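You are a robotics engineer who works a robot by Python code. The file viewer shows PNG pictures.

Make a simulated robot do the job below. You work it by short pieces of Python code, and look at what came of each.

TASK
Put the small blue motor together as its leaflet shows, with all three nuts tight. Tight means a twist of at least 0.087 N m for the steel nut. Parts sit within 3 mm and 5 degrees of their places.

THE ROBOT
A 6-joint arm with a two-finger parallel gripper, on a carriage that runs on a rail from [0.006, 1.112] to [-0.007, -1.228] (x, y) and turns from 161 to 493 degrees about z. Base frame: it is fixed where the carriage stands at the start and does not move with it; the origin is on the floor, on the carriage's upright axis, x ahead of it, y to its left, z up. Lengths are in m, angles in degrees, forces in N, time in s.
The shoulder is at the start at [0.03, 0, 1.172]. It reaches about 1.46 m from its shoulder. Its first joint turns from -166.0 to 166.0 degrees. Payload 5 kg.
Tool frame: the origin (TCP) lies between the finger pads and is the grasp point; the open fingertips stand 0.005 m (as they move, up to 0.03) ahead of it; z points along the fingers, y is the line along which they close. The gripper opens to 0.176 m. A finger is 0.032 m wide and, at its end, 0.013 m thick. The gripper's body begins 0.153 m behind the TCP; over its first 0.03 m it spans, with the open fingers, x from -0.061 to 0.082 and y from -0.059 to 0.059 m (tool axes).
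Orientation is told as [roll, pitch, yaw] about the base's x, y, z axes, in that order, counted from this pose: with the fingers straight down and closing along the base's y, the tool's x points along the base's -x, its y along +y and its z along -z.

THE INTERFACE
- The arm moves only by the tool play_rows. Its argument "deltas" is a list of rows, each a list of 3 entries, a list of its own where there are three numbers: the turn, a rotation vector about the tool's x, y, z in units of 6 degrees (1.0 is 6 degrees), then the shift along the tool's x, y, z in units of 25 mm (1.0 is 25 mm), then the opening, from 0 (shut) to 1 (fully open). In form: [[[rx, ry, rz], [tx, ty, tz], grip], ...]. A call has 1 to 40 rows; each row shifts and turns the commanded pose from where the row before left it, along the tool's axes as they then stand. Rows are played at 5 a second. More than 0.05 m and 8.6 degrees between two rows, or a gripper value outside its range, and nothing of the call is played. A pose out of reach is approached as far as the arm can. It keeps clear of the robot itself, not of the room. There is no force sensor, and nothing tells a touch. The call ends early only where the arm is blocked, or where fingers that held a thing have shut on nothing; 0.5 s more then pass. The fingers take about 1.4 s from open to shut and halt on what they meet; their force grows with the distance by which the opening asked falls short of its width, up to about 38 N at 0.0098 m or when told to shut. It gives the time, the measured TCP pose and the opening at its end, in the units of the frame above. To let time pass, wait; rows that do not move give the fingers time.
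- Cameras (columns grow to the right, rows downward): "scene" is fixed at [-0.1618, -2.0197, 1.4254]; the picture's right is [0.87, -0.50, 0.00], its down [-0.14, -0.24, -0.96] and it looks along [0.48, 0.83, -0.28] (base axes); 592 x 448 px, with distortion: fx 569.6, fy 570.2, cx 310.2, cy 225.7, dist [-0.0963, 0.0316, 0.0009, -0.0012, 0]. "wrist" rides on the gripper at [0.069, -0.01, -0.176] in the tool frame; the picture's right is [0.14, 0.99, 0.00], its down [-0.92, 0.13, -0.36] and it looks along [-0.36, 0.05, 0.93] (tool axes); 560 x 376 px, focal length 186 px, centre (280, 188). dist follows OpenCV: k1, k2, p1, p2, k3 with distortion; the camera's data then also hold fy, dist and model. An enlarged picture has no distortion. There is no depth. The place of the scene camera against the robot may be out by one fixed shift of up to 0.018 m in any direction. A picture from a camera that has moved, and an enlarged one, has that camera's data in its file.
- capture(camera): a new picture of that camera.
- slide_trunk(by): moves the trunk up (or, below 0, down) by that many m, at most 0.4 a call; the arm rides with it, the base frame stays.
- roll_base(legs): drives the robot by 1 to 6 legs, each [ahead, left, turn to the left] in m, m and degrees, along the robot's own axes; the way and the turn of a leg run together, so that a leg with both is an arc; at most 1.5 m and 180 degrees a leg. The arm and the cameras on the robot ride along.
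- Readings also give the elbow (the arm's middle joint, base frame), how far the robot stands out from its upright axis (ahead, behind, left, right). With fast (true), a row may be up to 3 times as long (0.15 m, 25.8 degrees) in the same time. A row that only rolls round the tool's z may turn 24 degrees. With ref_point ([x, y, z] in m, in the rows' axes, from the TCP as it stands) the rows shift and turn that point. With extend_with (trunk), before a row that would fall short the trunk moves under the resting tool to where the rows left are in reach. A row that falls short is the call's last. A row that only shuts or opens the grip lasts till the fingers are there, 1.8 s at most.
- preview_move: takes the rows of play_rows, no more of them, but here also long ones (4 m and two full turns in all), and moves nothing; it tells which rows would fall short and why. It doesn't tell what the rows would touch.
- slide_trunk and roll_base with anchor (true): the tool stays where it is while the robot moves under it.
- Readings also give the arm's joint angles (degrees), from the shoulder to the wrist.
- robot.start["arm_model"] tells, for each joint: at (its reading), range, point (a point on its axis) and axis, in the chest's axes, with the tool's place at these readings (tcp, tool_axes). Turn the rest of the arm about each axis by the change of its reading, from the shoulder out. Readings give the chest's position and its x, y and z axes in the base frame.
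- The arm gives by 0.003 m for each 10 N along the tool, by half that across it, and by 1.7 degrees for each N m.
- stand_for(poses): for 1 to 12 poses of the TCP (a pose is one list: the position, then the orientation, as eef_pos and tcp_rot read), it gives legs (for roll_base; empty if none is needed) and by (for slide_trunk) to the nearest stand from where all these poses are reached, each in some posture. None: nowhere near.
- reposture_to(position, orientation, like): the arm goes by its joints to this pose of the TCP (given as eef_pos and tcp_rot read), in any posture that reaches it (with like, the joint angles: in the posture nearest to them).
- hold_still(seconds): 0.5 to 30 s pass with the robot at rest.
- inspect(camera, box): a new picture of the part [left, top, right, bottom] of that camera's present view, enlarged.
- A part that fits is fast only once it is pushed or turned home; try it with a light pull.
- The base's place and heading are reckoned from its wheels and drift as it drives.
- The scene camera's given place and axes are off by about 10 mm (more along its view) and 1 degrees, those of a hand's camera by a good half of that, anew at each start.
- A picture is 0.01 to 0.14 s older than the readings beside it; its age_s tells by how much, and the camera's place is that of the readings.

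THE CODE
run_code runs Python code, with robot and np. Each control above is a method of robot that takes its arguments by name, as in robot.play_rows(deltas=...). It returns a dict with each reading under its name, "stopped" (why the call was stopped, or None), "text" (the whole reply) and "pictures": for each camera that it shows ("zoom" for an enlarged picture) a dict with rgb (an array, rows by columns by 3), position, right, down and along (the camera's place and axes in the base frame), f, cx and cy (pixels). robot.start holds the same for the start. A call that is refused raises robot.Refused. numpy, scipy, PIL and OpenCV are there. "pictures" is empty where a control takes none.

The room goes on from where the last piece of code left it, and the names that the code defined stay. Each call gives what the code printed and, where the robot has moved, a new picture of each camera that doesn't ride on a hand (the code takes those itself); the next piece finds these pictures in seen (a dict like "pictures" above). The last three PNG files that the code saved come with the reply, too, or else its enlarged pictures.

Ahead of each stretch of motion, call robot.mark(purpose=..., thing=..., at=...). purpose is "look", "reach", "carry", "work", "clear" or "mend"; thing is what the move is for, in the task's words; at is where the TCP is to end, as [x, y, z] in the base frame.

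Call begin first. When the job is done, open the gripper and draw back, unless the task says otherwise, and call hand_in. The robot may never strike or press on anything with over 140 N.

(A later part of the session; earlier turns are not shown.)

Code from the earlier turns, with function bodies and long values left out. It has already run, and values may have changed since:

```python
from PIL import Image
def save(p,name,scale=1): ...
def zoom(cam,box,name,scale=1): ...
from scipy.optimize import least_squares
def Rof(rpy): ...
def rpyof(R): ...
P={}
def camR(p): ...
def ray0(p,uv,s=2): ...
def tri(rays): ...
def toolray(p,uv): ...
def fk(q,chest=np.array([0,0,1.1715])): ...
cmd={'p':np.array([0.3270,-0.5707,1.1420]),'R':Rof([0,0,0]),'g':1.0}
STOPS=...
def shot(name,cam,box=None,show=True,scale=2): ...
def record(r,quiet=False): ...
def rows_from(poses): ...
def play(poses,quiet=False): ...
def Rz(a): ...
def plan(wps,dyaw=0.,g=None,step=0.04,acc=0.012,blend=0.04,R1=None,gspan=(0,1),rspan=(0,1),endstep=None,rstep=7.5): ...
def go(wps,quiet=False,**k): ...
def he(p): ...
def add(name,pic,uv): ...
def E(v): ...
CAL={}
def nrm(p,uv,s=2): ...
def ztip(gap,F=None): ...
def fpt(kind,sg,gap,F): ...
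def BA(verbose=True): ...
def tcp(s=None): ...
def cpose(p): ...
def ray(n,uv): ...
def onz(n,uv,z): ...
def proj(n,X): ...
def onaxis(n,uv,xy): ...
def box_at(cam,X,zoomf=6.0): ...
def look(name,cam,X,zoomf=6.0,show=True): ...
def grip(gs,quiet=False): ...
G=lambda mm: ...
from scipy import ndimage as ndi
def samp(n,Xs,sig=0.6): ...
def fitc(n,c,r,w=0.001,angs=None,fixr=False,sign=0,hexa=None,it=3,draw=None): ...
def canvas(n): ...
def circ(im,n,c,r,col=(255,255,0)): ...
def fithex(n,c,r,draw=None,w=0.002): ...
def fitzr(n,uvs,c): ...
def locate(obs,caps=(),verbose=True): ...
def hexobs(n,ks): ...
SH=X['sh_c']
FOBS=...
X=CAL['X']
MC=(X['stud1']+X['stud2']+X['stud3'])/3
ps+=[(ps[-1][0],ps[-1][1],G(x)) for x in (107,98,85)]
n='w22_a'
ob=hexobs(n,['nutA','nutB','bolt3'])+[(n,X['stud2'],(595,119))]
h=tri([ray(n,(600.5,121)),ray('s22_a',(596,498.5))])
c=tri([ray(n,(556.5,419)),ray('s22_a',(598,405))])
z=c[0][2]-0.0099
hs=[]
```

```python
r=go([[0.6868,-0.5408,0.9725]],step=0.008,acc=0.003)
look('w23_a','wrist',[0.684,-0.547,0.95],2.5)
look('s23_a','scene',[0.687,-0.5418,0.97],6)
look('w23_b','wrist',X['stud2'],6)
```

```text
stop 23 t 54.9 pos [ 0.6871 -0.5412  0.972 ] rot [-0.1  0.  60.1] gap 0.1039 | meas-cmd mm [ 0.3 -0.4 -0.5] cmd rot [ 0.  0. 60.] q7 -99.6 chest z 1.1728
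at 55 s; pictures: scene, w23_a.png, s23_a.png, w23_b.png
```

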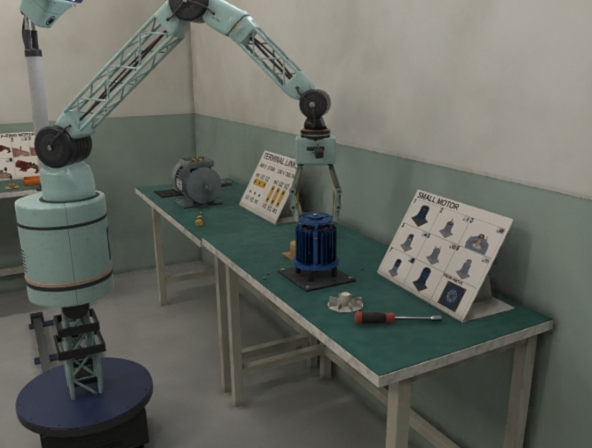

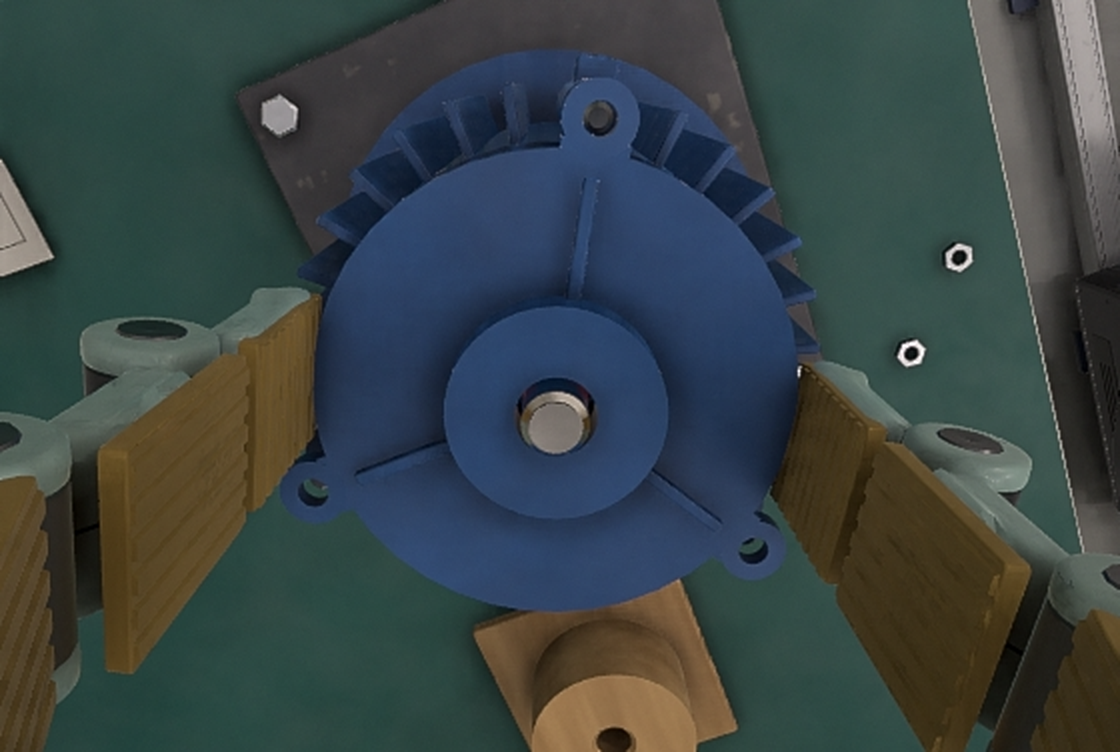

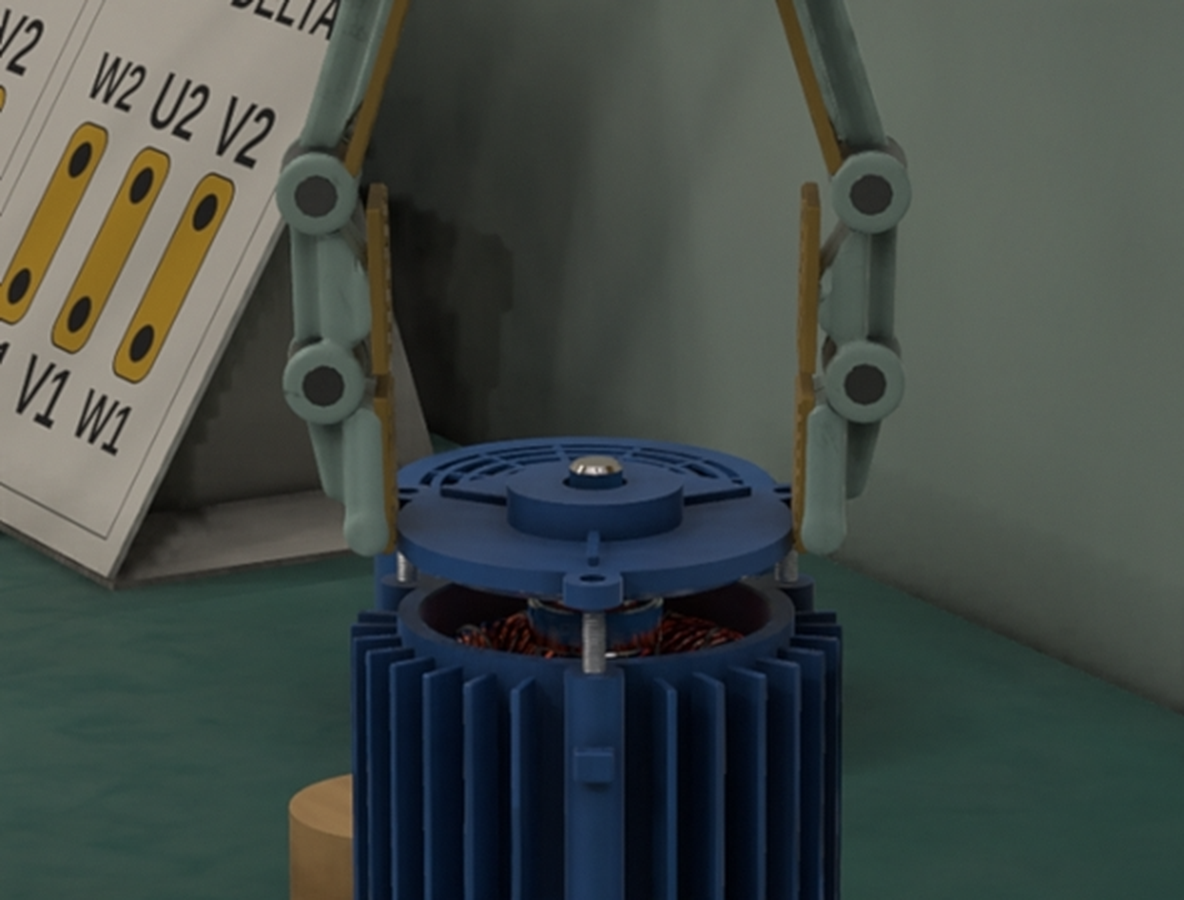

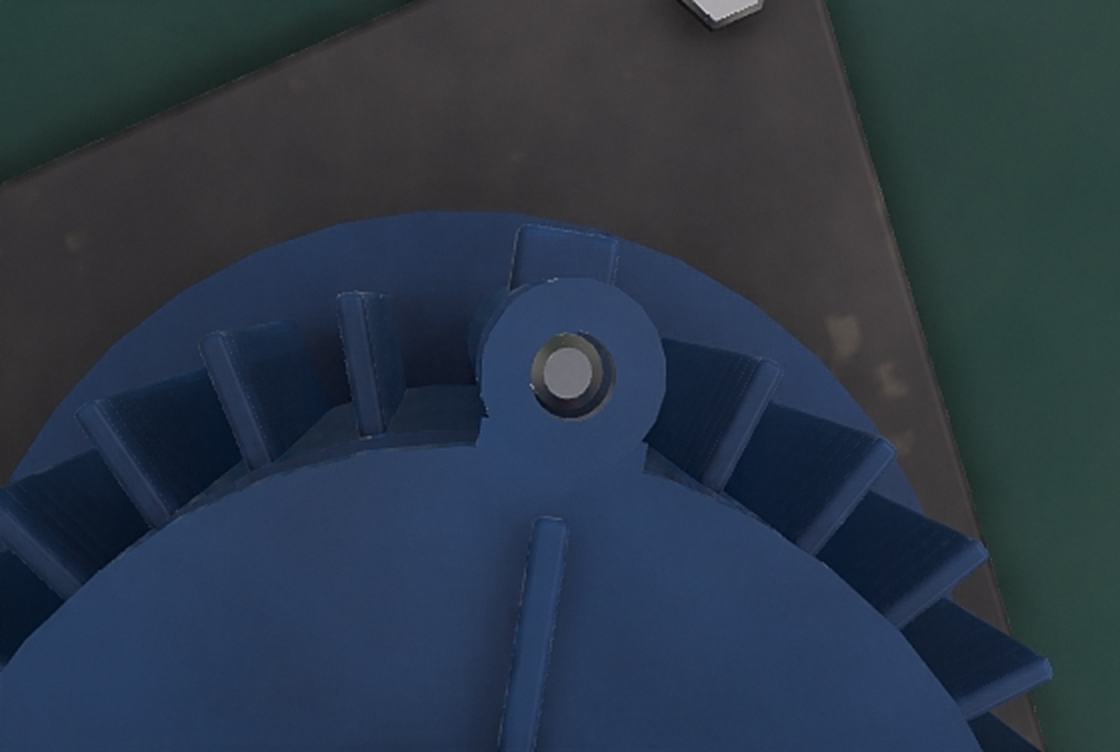

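```python
r=go([[0.6869,-0.5410,0.970],[0.6869,-0.5410,0.9505]],step=0.004,acc=0.0015,blend=0.001)
look('w24_a','wrist',[0.684,-0.547,0.94],2.5)
look('s24_a','scene',[0.687,-0.5418,0.95],6)
```

```text
stop 24 t 56.7 pos [ 0.6865 -0.54    0.9534] rot [ 0.   0.  60.1] gap 0.1039 | meas-cmd mm [-0.4  1.   2.9] cmd rot [ 0.  0. 60.] q7 -99.5 chest z 1.1729
at 57 s; pictures: scene, w24_a.png, s24_a.png
```

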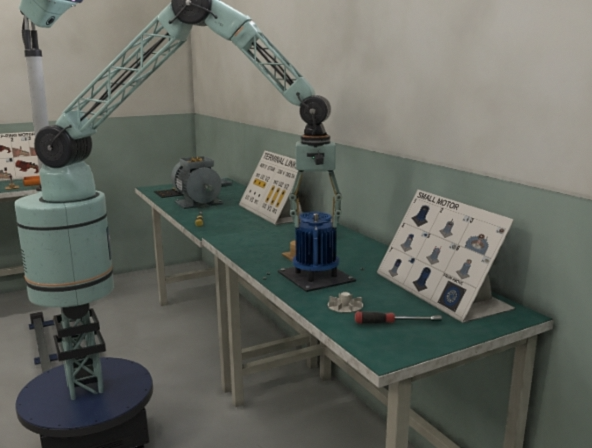

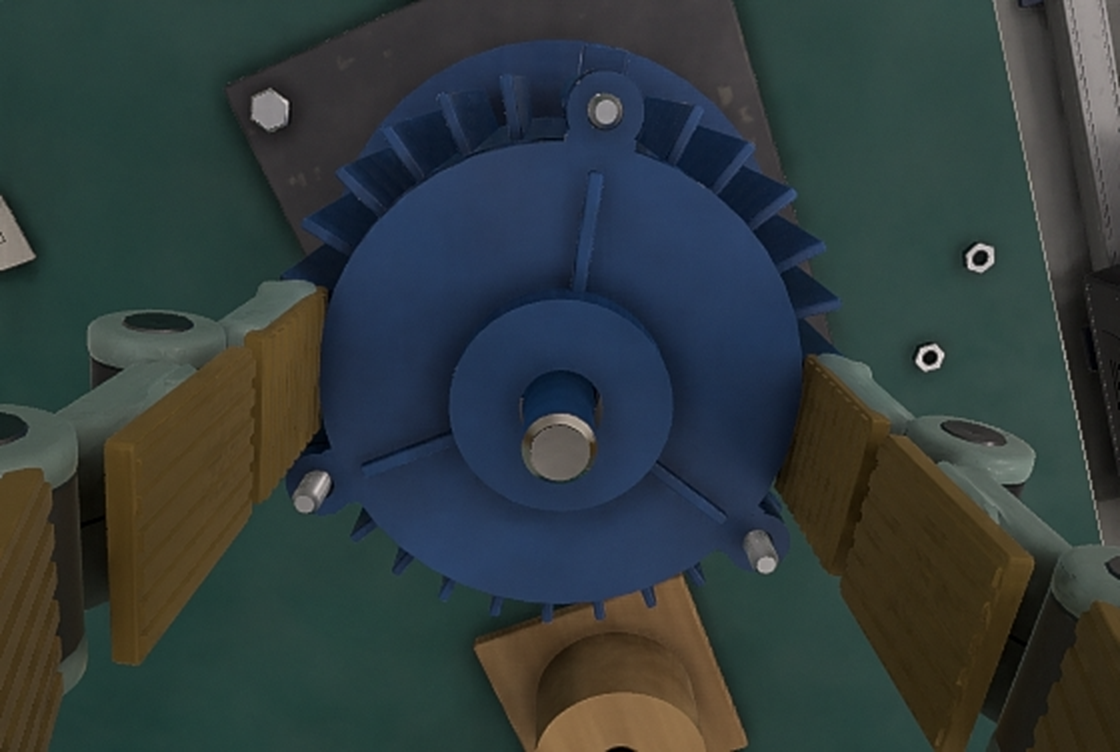

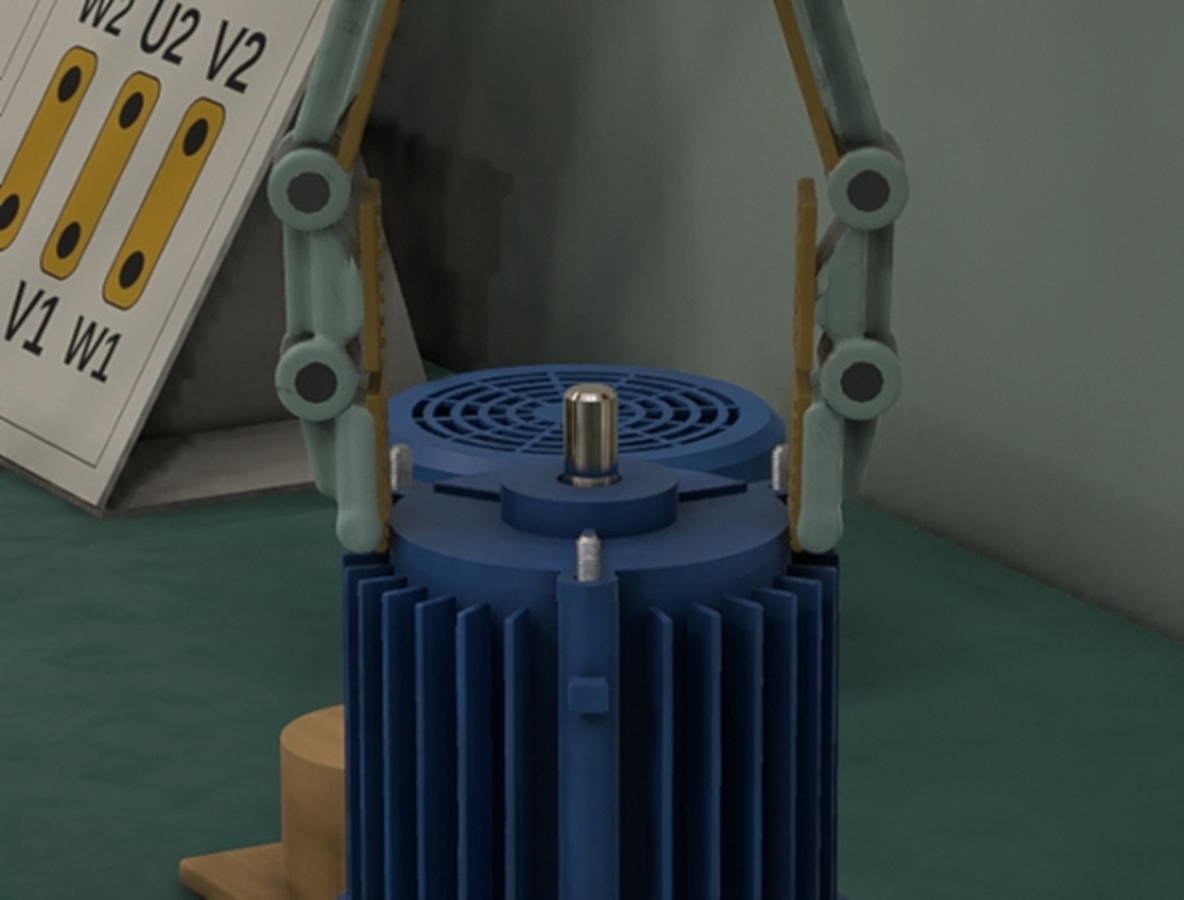

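```python
robot.mark(purpose='work',thing='end shield',at=[0.6869,-0.541,0.953])
R=cmd['R'];xy=[0.6869,-0.5410]
r=play([(np.array([*xy,z]),R,cmd['g']) for z in (0.948,0.946,0.946)])
robot.mark(purpose='clear',thing='end shield',at=[0.6869,-0.541,1.02])
r=play([(np.array([*xy,0.951]),R,G(96)),(np.array([*xy,0.9535]),R,G(116))])
NA=X['nutA']
robot.mark(purpose='reach',thing='nut',at=[NA[0],NA[1],0.788])
ps=plan([[*xy,1.025],[NA[0],NA[1],1.015],[NA[0],NA[1],0.805]],dyaw=-5.6,rspan=(0.12,0.6),g=G(22),gspan=(0.15,0.6),blend=[0.025,0.04],step=0.035,acc=0.009,endstep=0.006)
r=play(ps)
look('w27_a','wrist',NA+[0,0,0.005],5)
look('s27_a','scene',NA+[0,0,0.05],6)
look('s27_b','scene',[0.6866,-0.542,0.93],6)
```

```text
stop 25 t 57.4 pos [ 0.6864 -0.5401  0.9532] rot [-0.1  0.  60.1] gap 0.1039 | meas-cmd mm [-0.5  0.9  7.2] cmd rot [ 0.  0. 60.] q7 -99.5 chest z 1.173  
stop 26 t 58.4 pos [ 0.6863 -0.5401  0.9538] rot [-0.1  0.  60.1] gap 0.1162 | meas-cmd mm [-0.6  0.9  0.3] cmd rot [ 0.  0. 60.] q7 -99.5 chest z 1.1728  
stop 27 t 62.2 pos [ 0.5641 -0.4457  0.8056] rot [ 0.1 -0.1 54.3] gap 0.022 | meas-cmd mm [1.1 1.2 0.6] cmd rot [ 0.   0.  54.4] q7 -94.1 chest z 1.1728
at 62 s; pictures: scene, w27_a.png, s27_a.png, s27_b.png
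```

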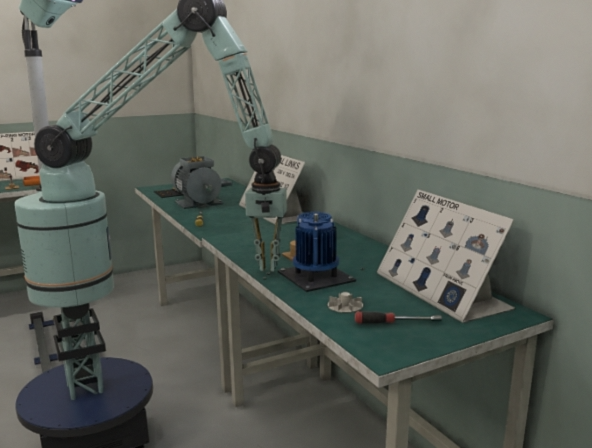

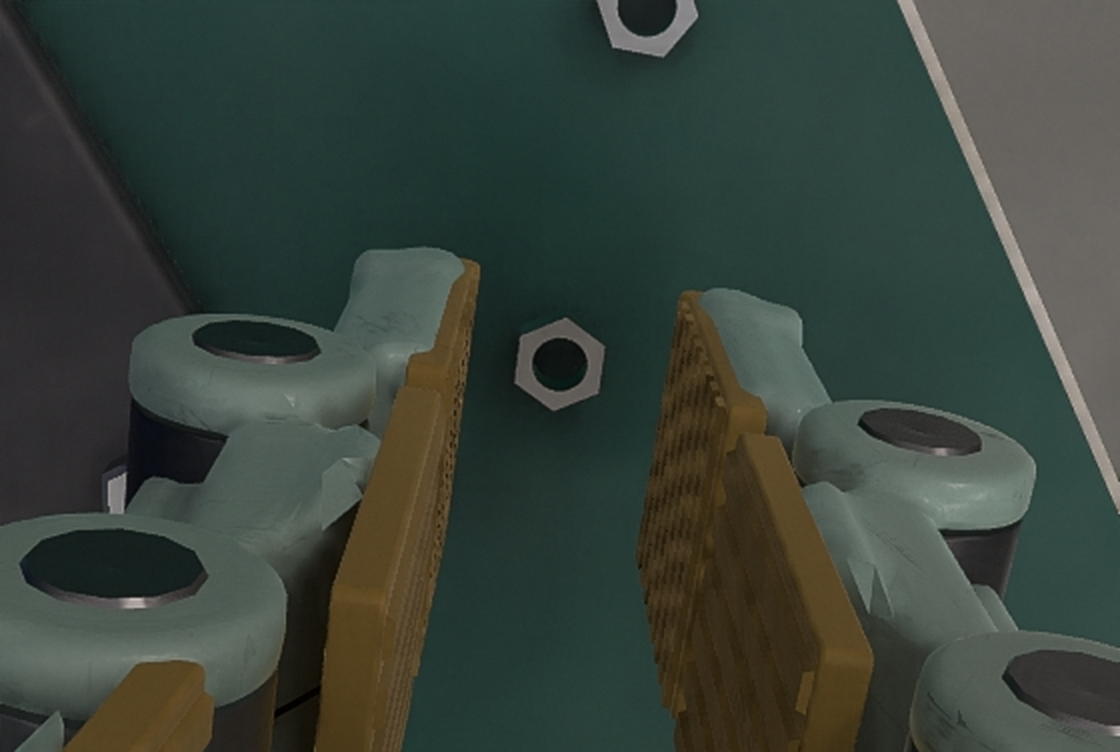

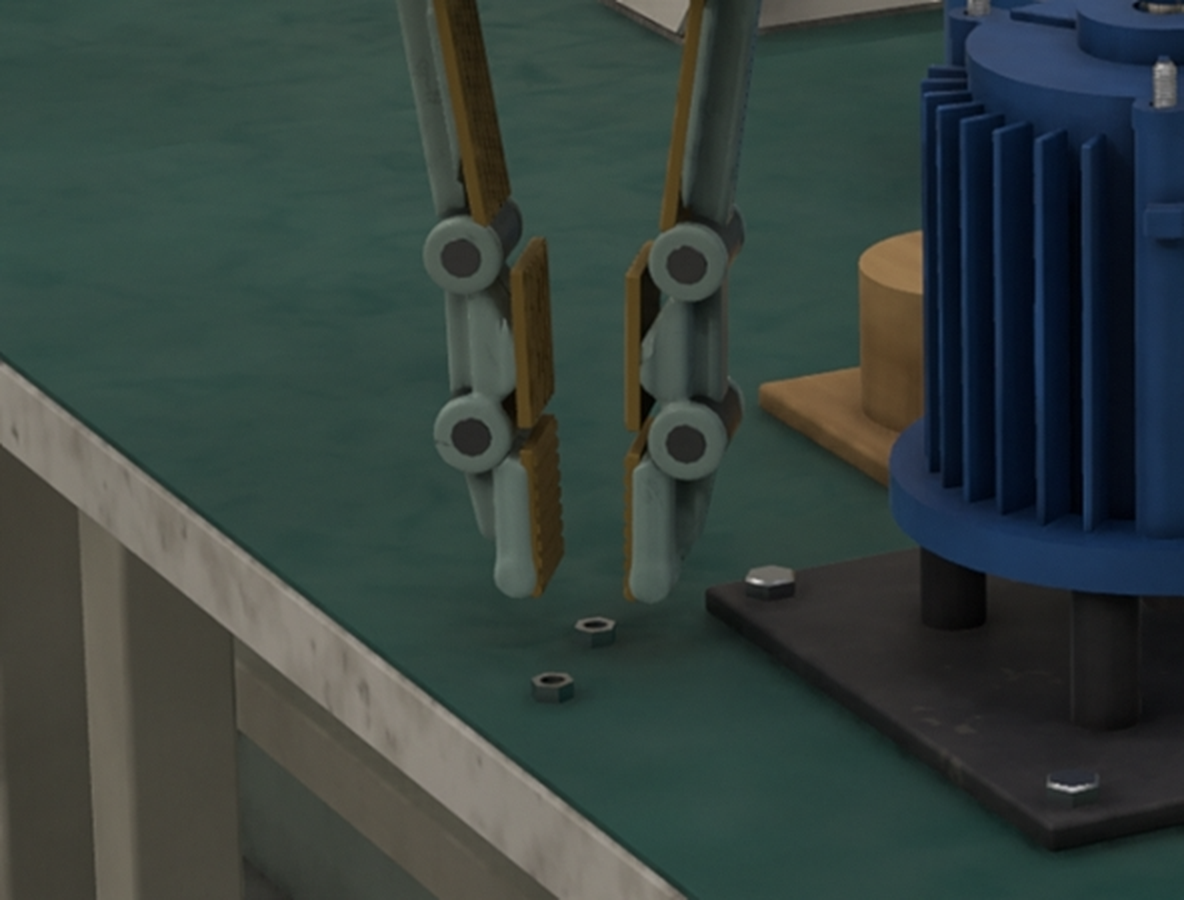

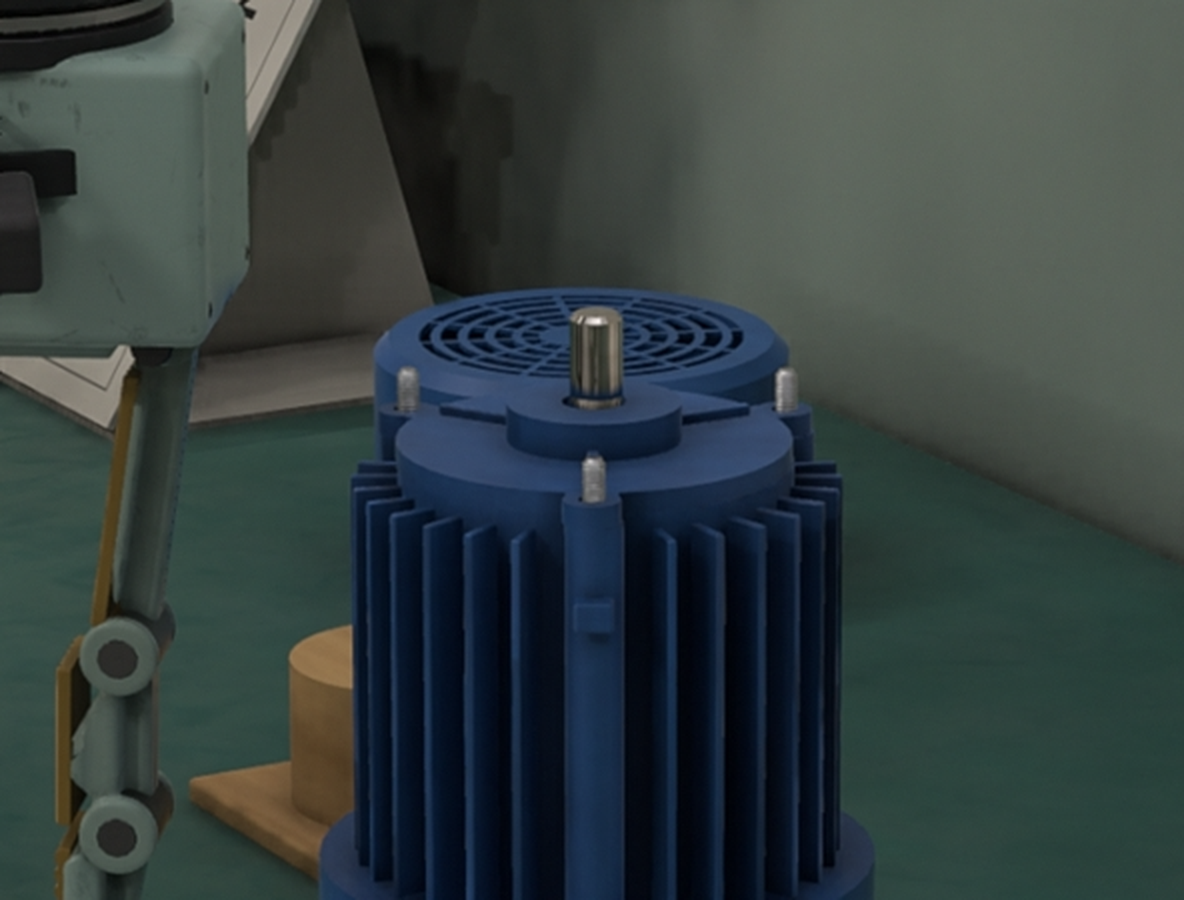

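```python
n='w27_a';f=fithex(n,onz(n,(560,365),NA[2]),0.005);print(f)
add('nutA',n,proj(n,f[0]));add('nutA','s27_a',(595,625));add('nutB','s27_a',(553,680))
FOBS+=[('s27_a','cap',1,(471,437)),('s27_a','cap',-1,(685.5,444)),(n,'cap',-1,(256,339)),(n,'cap',1,(920.5,429))]
BA();X=CAL['X'];t,R=tcp();NA=X['nutA'];print('to go',(NA-t)*1e3,'in tool',R.T@(NA-t)*1e3)
print('tips',t[2]-ztip(0.022),ztip(0.022),ztip(0.018),ztip(0.010))
e=t+R@np.array([0.0157,0.011,0.03]);print('tip seen',onaxis('s27_a',(543,597),e))
e=X['nutB'][:2]-0.0055*np.array([.41,.91]);print('nutB top/bottom',onaxis('s27_a',(556,688),e),onaxis('s27_a',(556,704),e))
```

```text
(array([ 0.563 , -0.4464,  0.7634]), 0.00505, 0.024, 24.5)
cost 73.7 scene dt [ -1.3341 -10.6077 -14.861 ] dr [0.3463 0.0831 0.7187]
he dt [-3.81   -0.4639  8.1446] +- [0.2147 0.1337 0.6582] dr [-0.4054 -0.1223 -0.2778] +- [0.0376 0.0437 0.0288]
F [0.0174 0.0177 0.0447 0.0157 0.0408 0.0908 0.0254 0.0299]
stop 2 est-read [ 0.7 -0.5  0.6] est-cmd [-0.2  0.   0.4] est-cam [0.1 0.7 1.2] [ 0.07  0.18 59.81] gap 0.0405
stop 4 est-read [-0.  -1.  -0.5] est-cmd [ 0.2 -0.6 -0.4] est-cam [ 0.9 -0.3 -0.8] [ 0.18  0.06 60.03] gap 0.0147
stop 11 est-read [ 0.5 -0.2  0.2] est-cmd [ 0.3 -0.1 -0. ] est-cam [-0.2  0.4  0.8] [ 0.02 -0.16 60.05] gap 0.0539
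stop 12 est-read [-0.1 -0.6 -0.2] est-cmd [-0.1  0.1  0.6] est-cam [-0.2  0.7 -0.2] [ 0.12 -0.02 90.04] gap 0.0508
stop 20 est-read [-1.3  0.3  0.5] est-cmd [-0.1  0.2  0.2] est-cam [-0.   0.2 -0.4] [-0.01 -0.03 32.48] gap 0.124
stop 27 est-read [-0.4  0.2 -0.1] est-cmd [0.7 1.5 0.5] est-cam [ 0.2 -1.   0.2] [ 0.02 -0.08 54.32] gap 0.0225
rotor_top [ 0.6231 -0.3722  0.9473] [0.3 0.3 0.7]
nutA [ 0.563  -0.4468  0.7634] [0.3 0.3 0.7]
nutB [ 0.5355 -0.479   0.7633] [0.3 0.3 0.7]
bearing [ 0.9502 -0.4059  0.7692] [0.5 0.4 0.8]
bolt1 [ 0.6114 -0.4554  0.7715] [0.3 0.3 0.7]
bolt2 [ 0.6107 -0.6271  0.7714] [0.3 0.4 0.7]
bolt3 [ 0.7627 -0.6284  0.7716] [0.4 0.4 0.7]
stud1 [ 0.6584 -0.4916  0.9433] [0.3 0.3 0.7]
stud2 [ 0.658  -0.592   0.9432] [0.3 0.3 0.7]
stud3 [ 0.7451 -0.5422  0.9433] [0.3 0.3 0.7]
fan [ 0.6472 -0.779   0.7932] [0.4 0.4 0.8]
cowl [ 0.9153 -0.1327  0.8375] [0.8 0.9 0.9]
sh_c [ 0.6857 -0.1767  0.7816] [0.3 0.4 0.7]
sh_1 [ 0.6365 -0.2076  0.7717] [0.3 0.4 0.7]
sh_2 [ 0.6835 -0.1188  0.7717] [0.3 0.4 0.7]
sh_3 [ 0.7369 -0.2039  0.7717] [0.3 0.4 0.7]
wood [ 0.7382 -0.342   0.8108] [1.1 0.7 1.8]
nutC [ 0.8526 -0.5632  0.7635] [0.4 0.4 0.7]
bearing2 [ 1.0147 -0.4427  0.7698] [0.4 0.5 0.8]
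[(('tm', -1, 'w0_fl'), array([ 1.8, -3.4])), (('tm', 1, 'w0_fr'), array([-4.1, -1.3]))]
to go [ -0.7469  -1.361  -42.1414] in tool [ 1.5975 -0.1988 42.1393]
tips 0.7767483635760832 0.028794240364163837 0.028449759934192867 0.027621315909772085
tip seen (-0.0001, 0.7762)
nutB top/bottom (0.0007, 0.7632) (0.0006, 0.7587)
at 62 s; pictures: none, as the robot has not moved
```

```python
MC=(X['stud1']+X['stud2']+X['stud3'])/3
tg=cmd['p']+np.r_[(NA-t)[:2],0.7882-t[2]]
robot.mark(purpose='reach',thing='nut',at=[NA[0],NA[1],0.788])
ps=plan([[tg[0],tg[1],0.797],tg],acc=0.003,g=G(18),blend=0.003)
ps+=[(ps[-1][0],ps[-1][1],G(x)) for x in (18,0)]
r=play(ps)
look('w28_a','wrist',NA+[0,0,0.005],6)
look('s28_a','scene',NA+[0,0,0.05],6)
```

```text
stop 28 t 64.2 pos [ 0.5628 -0.4471  0.7873] rot [ 0.1 -0.1 54.3] gap 0.01 | meas-cmd mm [ 0.5  1.2 -0.4] cmd rot [ 0.   0.  54.4] q7 -94.3 chest z 1.1728
at 64 s; pictures: scene, w28_a.png, s28_a.png
```

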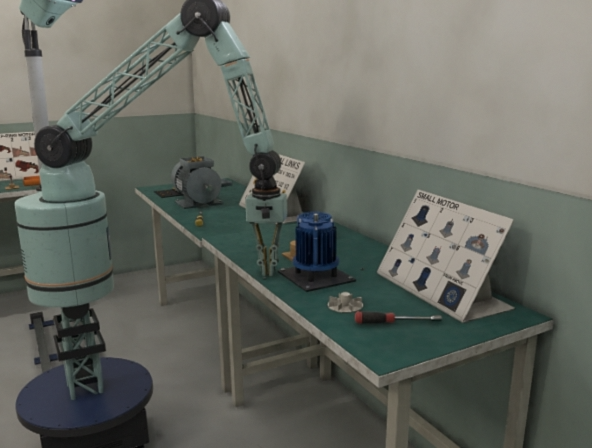

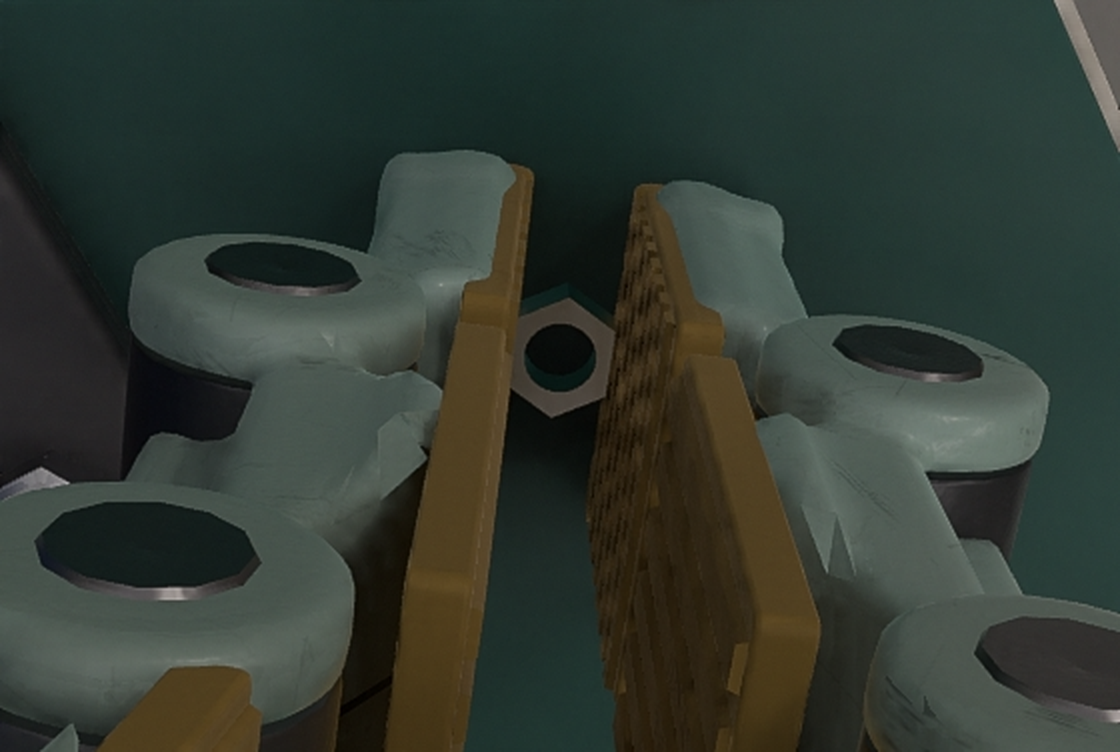

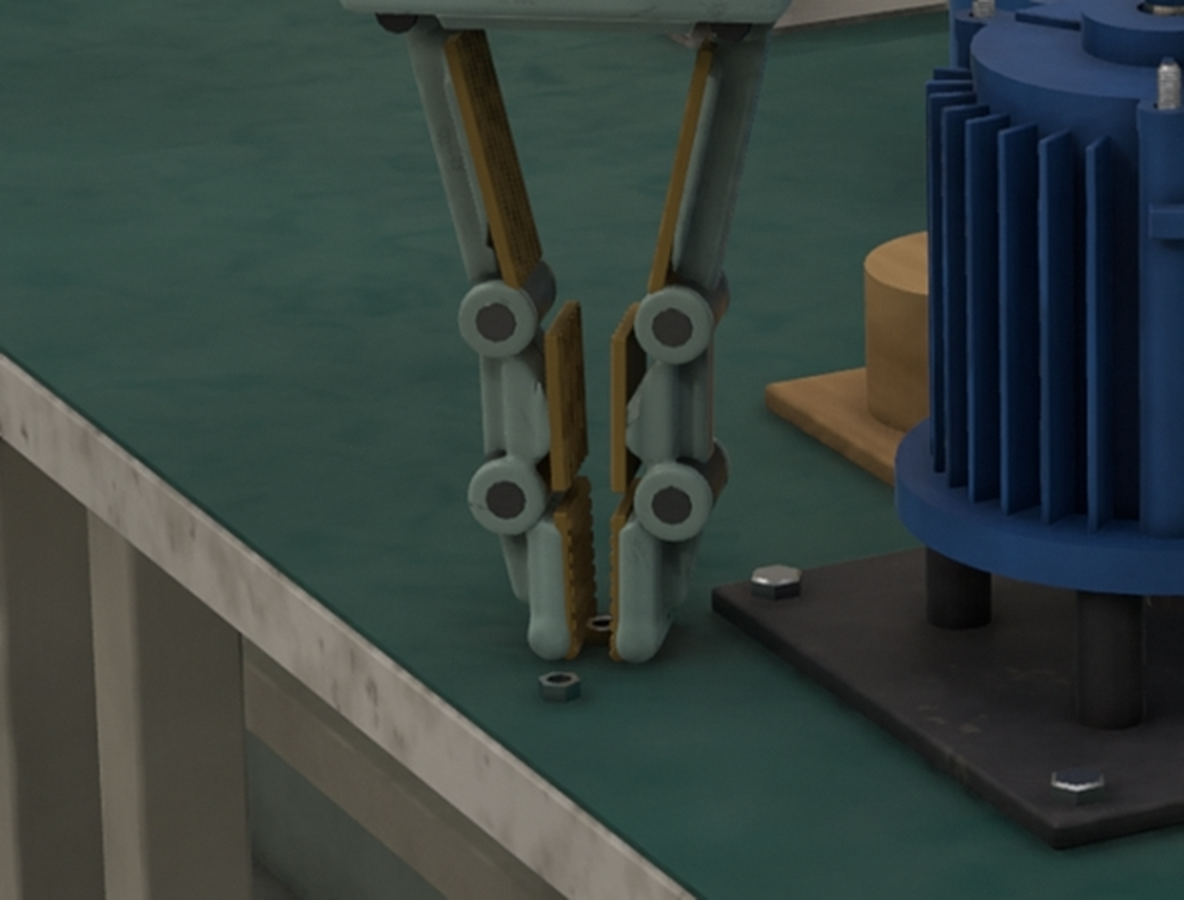

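```python
n='w28_a';f=fitc(n,onz(n,(560,358),NA[2]),0.0033,w=0.0006,sign=1);print(f)
t,R=locate([(n,NA,proj(n,f[0]))],[('s28_a',1,(505,499)),('s28_a',-1,(671.5,504.5))])
NT=R.T@(onz(n,proj(n,f[0]),NA[2])-t) ; f=fitc(n,NA,0.0033,w=0.0006,sign=1); NT=R.T@(f[0]-t);print('nut top in tool',NT)
ST=X['stud1']
robot.mark(purpose='carry',thing='nut',at=[ST[0],ST[1],0.972])
r=go([[cmd['p'][0],cmd['p'][1],0.995],[ST[0],ST[1],0.995],[ST[0],ST[1],0.9765]],dyaw=55.6,rspan=(0.15,0.9),blend=[0.04,0.012],step=0.035,acc=0.009,endstep=0.004)
look('w29_a','wrist',ST+[0.015,-0.03,0],3)
look('w29_b','wrist',ST+[0.005,-0.015,0.008],6)
look('s29_a','scene',ST+[0,0,0.02],6)
```

```text
(array([ 0.5631, -0.4467,  0.7634]), 0.0033, 0.018, 0.0)
located 28 [ 0.5628 -0.4474  0.7876] [ 0.07 -0.09 54.37] est-cmd [ 0.5  0.9 -0. ] max res 2.7
nut top in tool [-0.0006  0.0001  0.0242]
stop 29 t 67.8 pos [ 0.6586 -0.4918  0.9762] rot [  0.1   0.1 110. ] gap 0.01 | meas-cmd mm [ 0.2 -0.2 -0.3] cmd rot [  0.   0. 110.] q7 -147.7 chest z 1.1728
at 68 s; pictures: scene, w29_a.png, w29_b.png, s29_a.png
```

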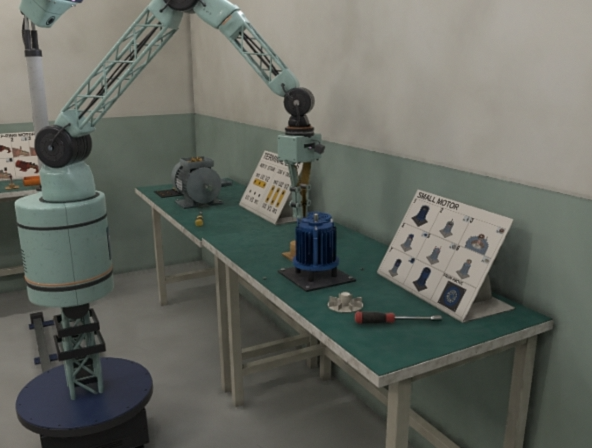

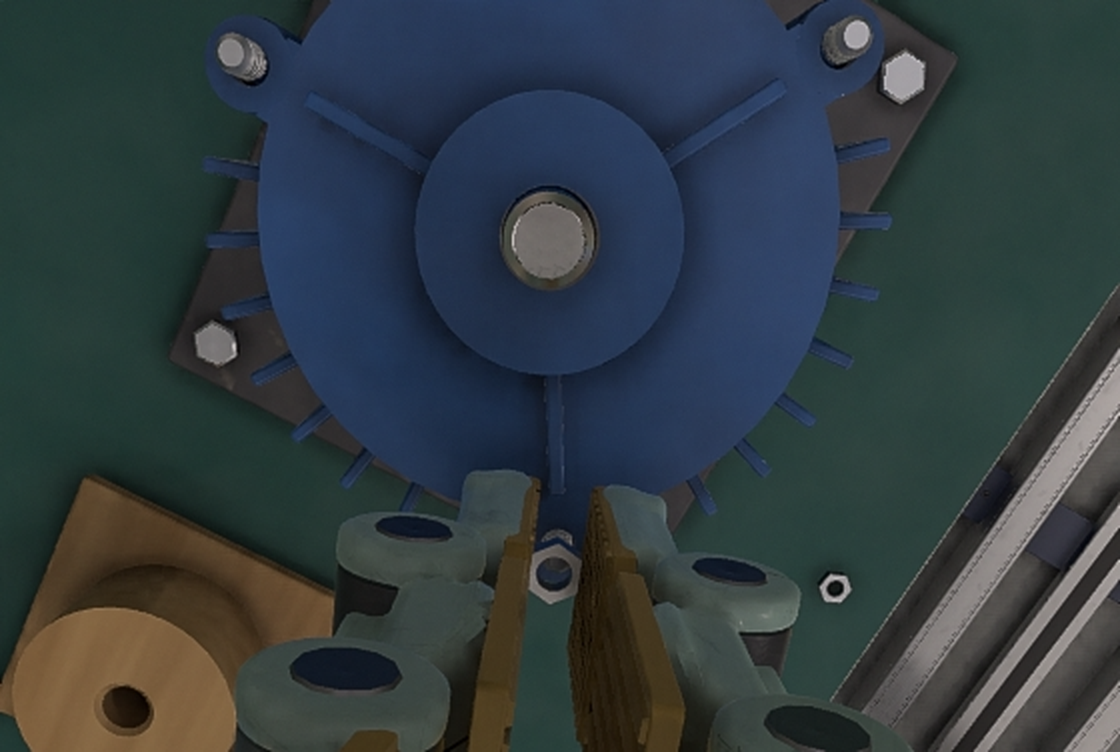

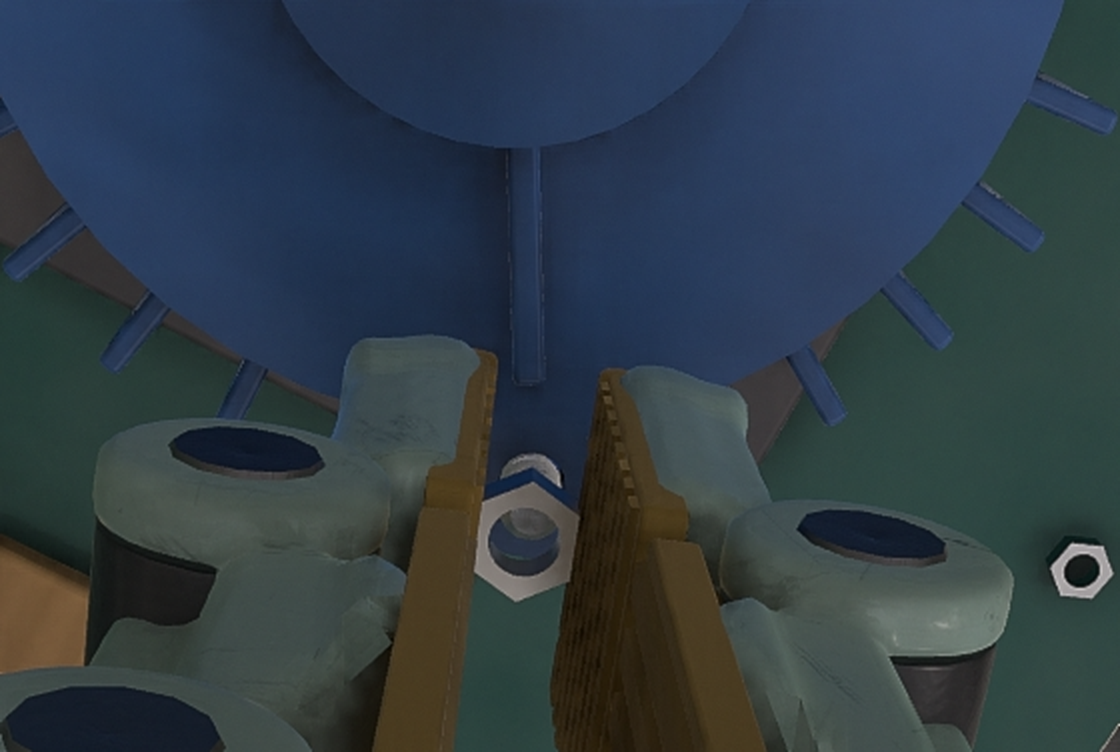

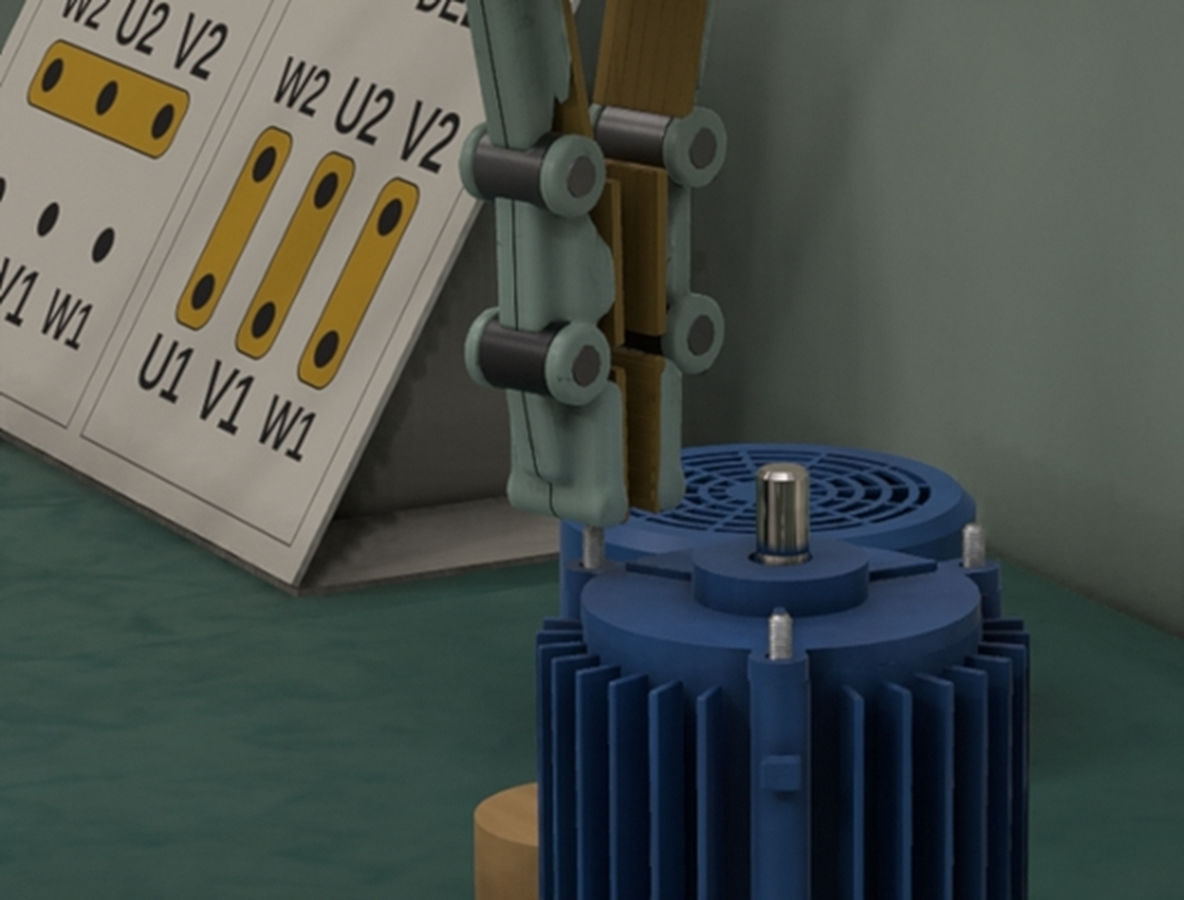

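```python
n='w29_a'
for k,uv in [('stud3',(233,49)),('stud2',(856,35))]:
    f=fitc(n,onz(n,uv,X[k][2]),0.002,w=0.0004); print(k,f); add(k,n,proj(n,f[0]))
for o,k in zip([hexobs(n,[k]) for k in ['nutB','bolt2']],['nutB','bolt2']):
    if o: add(k,n,o[0][2])
FOBS+=[('s29_a','cap',1,(586,366)),('s29_a','cap',-1,(699,335)),('w29_b','cap',-1,(247.5,449)),('w29_b','cap',1,(871.5,534))]
FOBS+=[('s28_a','cap',1,(505,499)),('s28_a','cap',-1,(671.5,504.5)),('w28_a','cap',-1,(282.5,265)),('w28_a','cap',1,(907.5,350))]
add('nutA','w28_a',(560,358))
BA(False);X=CAL['X'];t,R=tcp();ST=X['stud1'];print(t,rpyof(R),(t-cmd['p'])*1e3,CAL['he_t'],CAL['F'],[CAL['T'][s][2] for s in (28,29)])
t8,R8=tcp(28);NT=R8.T@(X['nutA']-t8);print(NT)
n='w29_b';im=canvas(n);zn=(t+R@NT)[2]
f=fitc(n,onz(n,(524,541),zn),0.0033,w=0.0006,sign=1,draw=im);print('nut-stud',(f[0]-ST)*1e3,'in tool',R.T@(f[0]-t))
circ(im,n,ST,0.002);circ(im,n,[ST[0],ST[1],0.9322],0.003)
Image.fromarray(im[400:680,380:700]).resize((960,840)).save('a.png')
MC=(X['stud1']+X['stud2']+X['stud3'])/3
BOSS=fitc('w29_a',[MC[0],MC[1],0.9422],0.023);print(BOSS,MC);BOSS=BOSS[0]
SHAFT=fitc('w29_a',[MC[0],MC[1],0.9668],0.0055,w=0.0006);print(SHAFT);SHAFT=SHAFT[0]
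```

```text
stud3 (array([ 0.7449, -0.5423,  0.9433]), 0.00201, 0.044, 0.0)
stud2 (array([ 0.6575, -0.5922,  0.9432]), 0.00202, 0.041, 0.0)
[ 0.6593 -0.4918  0.9765] [  0.0789   0.1031 110.0155] [ 0.887  -0.1549 -0.0489] [ 0.0637 -0.0103 -0.1678] [0.0174 0.0177 0.0448 0.0157 0.0409 0.092  0.0249 0.0299] [np.float64(0.009714000737986478), np.float64(0.009632834635299445)]
[-0.0005  0.0002  0.0242]
nut-stud [0.6786 0.2172 8.8771] in tool [-0.0005  0.0001  0.0242]
(array([ 0.6865, -0.5414,  0.9422]), 0.023, 0.039, 0.0) [ 0.687  -0.5419  0.9433]
(array([ 0.687 , -0.5417,  0.9668]), 0.00532, 0.084, 0.0)
at 68 s; pictures: a.png
```

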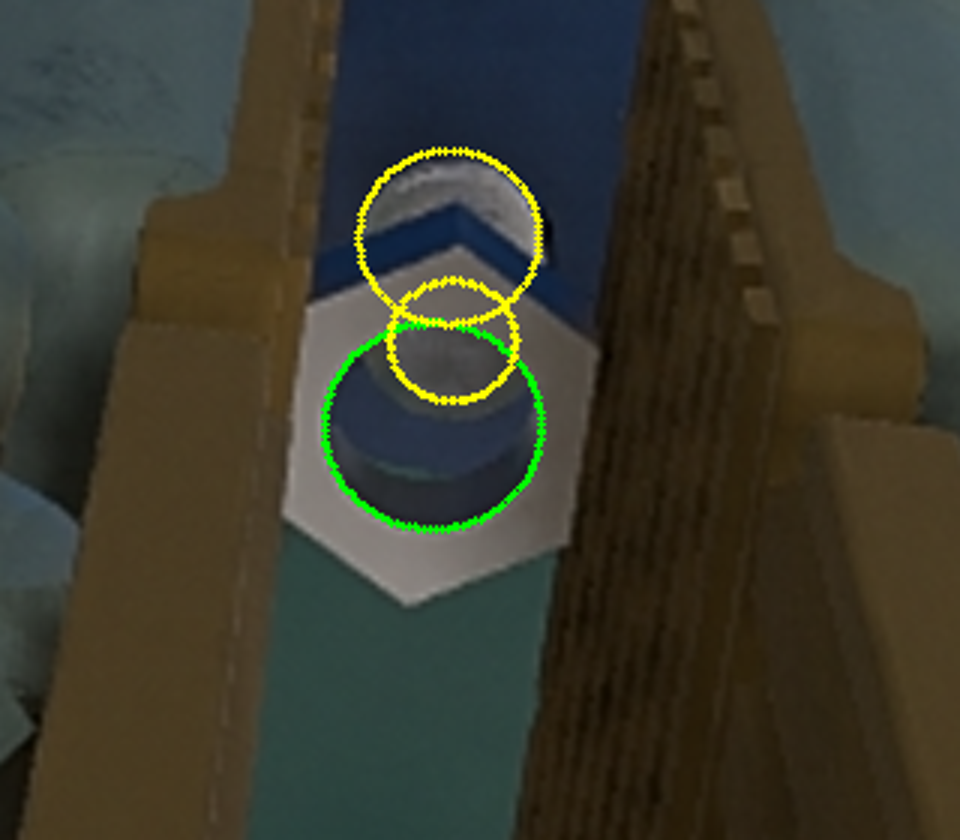

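```python
def caps_auto(n,s=None):
    """find the dark knuckle caps in an enlarged scene picture, near where they should be"""
    s=P[n]['stop'];t,R=tcp(s);out=[]
    if np.dot(R[:,0],CAL['sc_t']-t)/np.linalg.norm(CAL['sc_t']-t)<0.35: fl=-1
    else: fl=1
    if abs(np.dot(R[:,0],CAL['sc_t']-t))/np.linalg.norm(CAL['sc_t']-t)<0.35: return out
    im=canvas(n).astype(float); gch=im[...,1]-im[...,0]
    for sg in (1,-1):
        c=fpt('cap',sg,STOPS[s]['gap'],CAL['F'])*[fl,1,1]; th=np.linspace(0,2*np.pi,40,endpoint=False)
        ring=lambda r: proj(n,t+(c+np.stack([0*th,r*np.cos(th),r*np.sin(th)],1))@R.T)
        a,b=ring(0.0049),ring(0.0062);G_=ndi.gaussian_filter(im[...,1],1.0);best=[]
        for dx in np.arange(-9,9.1,0.5):
            for dy in np.arange(-9,9.1,0.5):
                v=ndi.map_coordinates(G_,[b[:,1]+dy-.5,b[:,0]+dx-.5],order=1)-ndi.map_coordinates(G_,[a[:,1]+dy-.5,a[:,0]+dx-.5],order=1)
                best.append((v.mean(),dx,dy))
        v,dx,dy=max(best)
        if v>20: out.append((n,(sg,fl),proj(n,t+R@c)+[dx,dy]))
    return out
def locate(obs,caps=(),verbose=True):
    s=P[(list(obs) or caps)[0][0]]['stop']; CAL['T'].pop(s,None); t0,R0_=tcp(s); gap=STOPS[s]['gap']
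    def cp(sg,g): 
        sg,fl=sg if isinstance(sg,tuple) else (sg,1); return fpt('cap',sg,g,CAL['F'])*[fl,1,1]
    def f(x):
        t,R=t0+x[:3],E(x[3:6])@R0_; CAL['T'][s]=(t,R,gap+x[6])
        return np.concatenate([x[:3]/0.0006,x[3:6]/0.0009,[x[6]/0.0005]]+[(proj(n,Xw)-uv)/0.8 for n,Xw,uv in obs]+[(proj(n,t+R@cp(sg,gap+x[6]))-uv)/0.8 for n,sg,uv in caps])
    sol=least_squares(f,np.zeros(7),x_scale=1e-3,loss='soft_l1');f(sol.x);t,R,_=CAL['T'][s]
    if verbose: print('located',s,t,np.round(rpyof(R),2),'est-cmd',np.round((t-STOPS[s]['cp'])*1e3,1),'n',len(obs),len(caps),'max res',np.abs(sol.fun[7:]).max().round(1))
    return t,R
def motorloc(ST,show=True,verbose=True):
    s=len(STOPS)-1;a,b,c=f'w{s}_m',f'w{s}_n',f's{s}_n'
    look(a,'wrist',(BOSS*0.7+ST*0.3),2.4,show=False);look(b,'wrist',ST,6,show=show);look(c,'scene',ST+[0,0,0.02],6,show=show)
    ob=hexobs(a,['bolt1','bolt2','bolt3'])
    for Xw,r_,w in [(BOSS,0.023,0.0016),(SHAFT,0.0055,0.0009),(BOSS-[0,0,0.01],0.052,0.0016)]:
        try:
            f=fitc(a,Xw,r_,w=w,fixr=True)
            if f[2]<0.16 and np.linalg.norm(f[0]-Xw)<0.002: ob.append((a,Xw,proj(a,f[0])))
        except Exception: pass
    return locate(ob,caps_auto(c),verbose)
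print(caps_auto('s29_a'))
tg=cmd['p']+[-0.0007,-0.0001,0];
r=go([[tg[0],tg[1],0.9745],[tg[0],tg[1],0.9705]],step=0.002,acc=0.001,blend=0.001)
t,R=motorloc(ST);print('nut bottom - stud top',(t+R@NT-ST-[0,0,0.005])*1e3)
```

```text
[('s29_a', (1, 1), array([586.3054, 366.344 ])), ('s29_a', (-1, 1), array([701.128 , 335.7154]))]
stop 30 t 69.1 pos [ 0.6582 -0.4921  0.9724] rot [  0.2   0.  110. ] gap 0.01 | meas-cmd mm [ 0.5 -0.4  1.9] cmd rot [  0.   0. 110.] q7 -147.7 chest z 1.1728  
located 30 [ 0.6581 -0.4915  0.9707] [  0.2    0.03 110.04] est-cmd [0.5 0.2 0.2] n 5 2 max res 2.2
nut bottom - stud top [-0.539   0.4766 -1.8377]
at 69 s; pictures: scene, w30_n.png, s30_n.png
```

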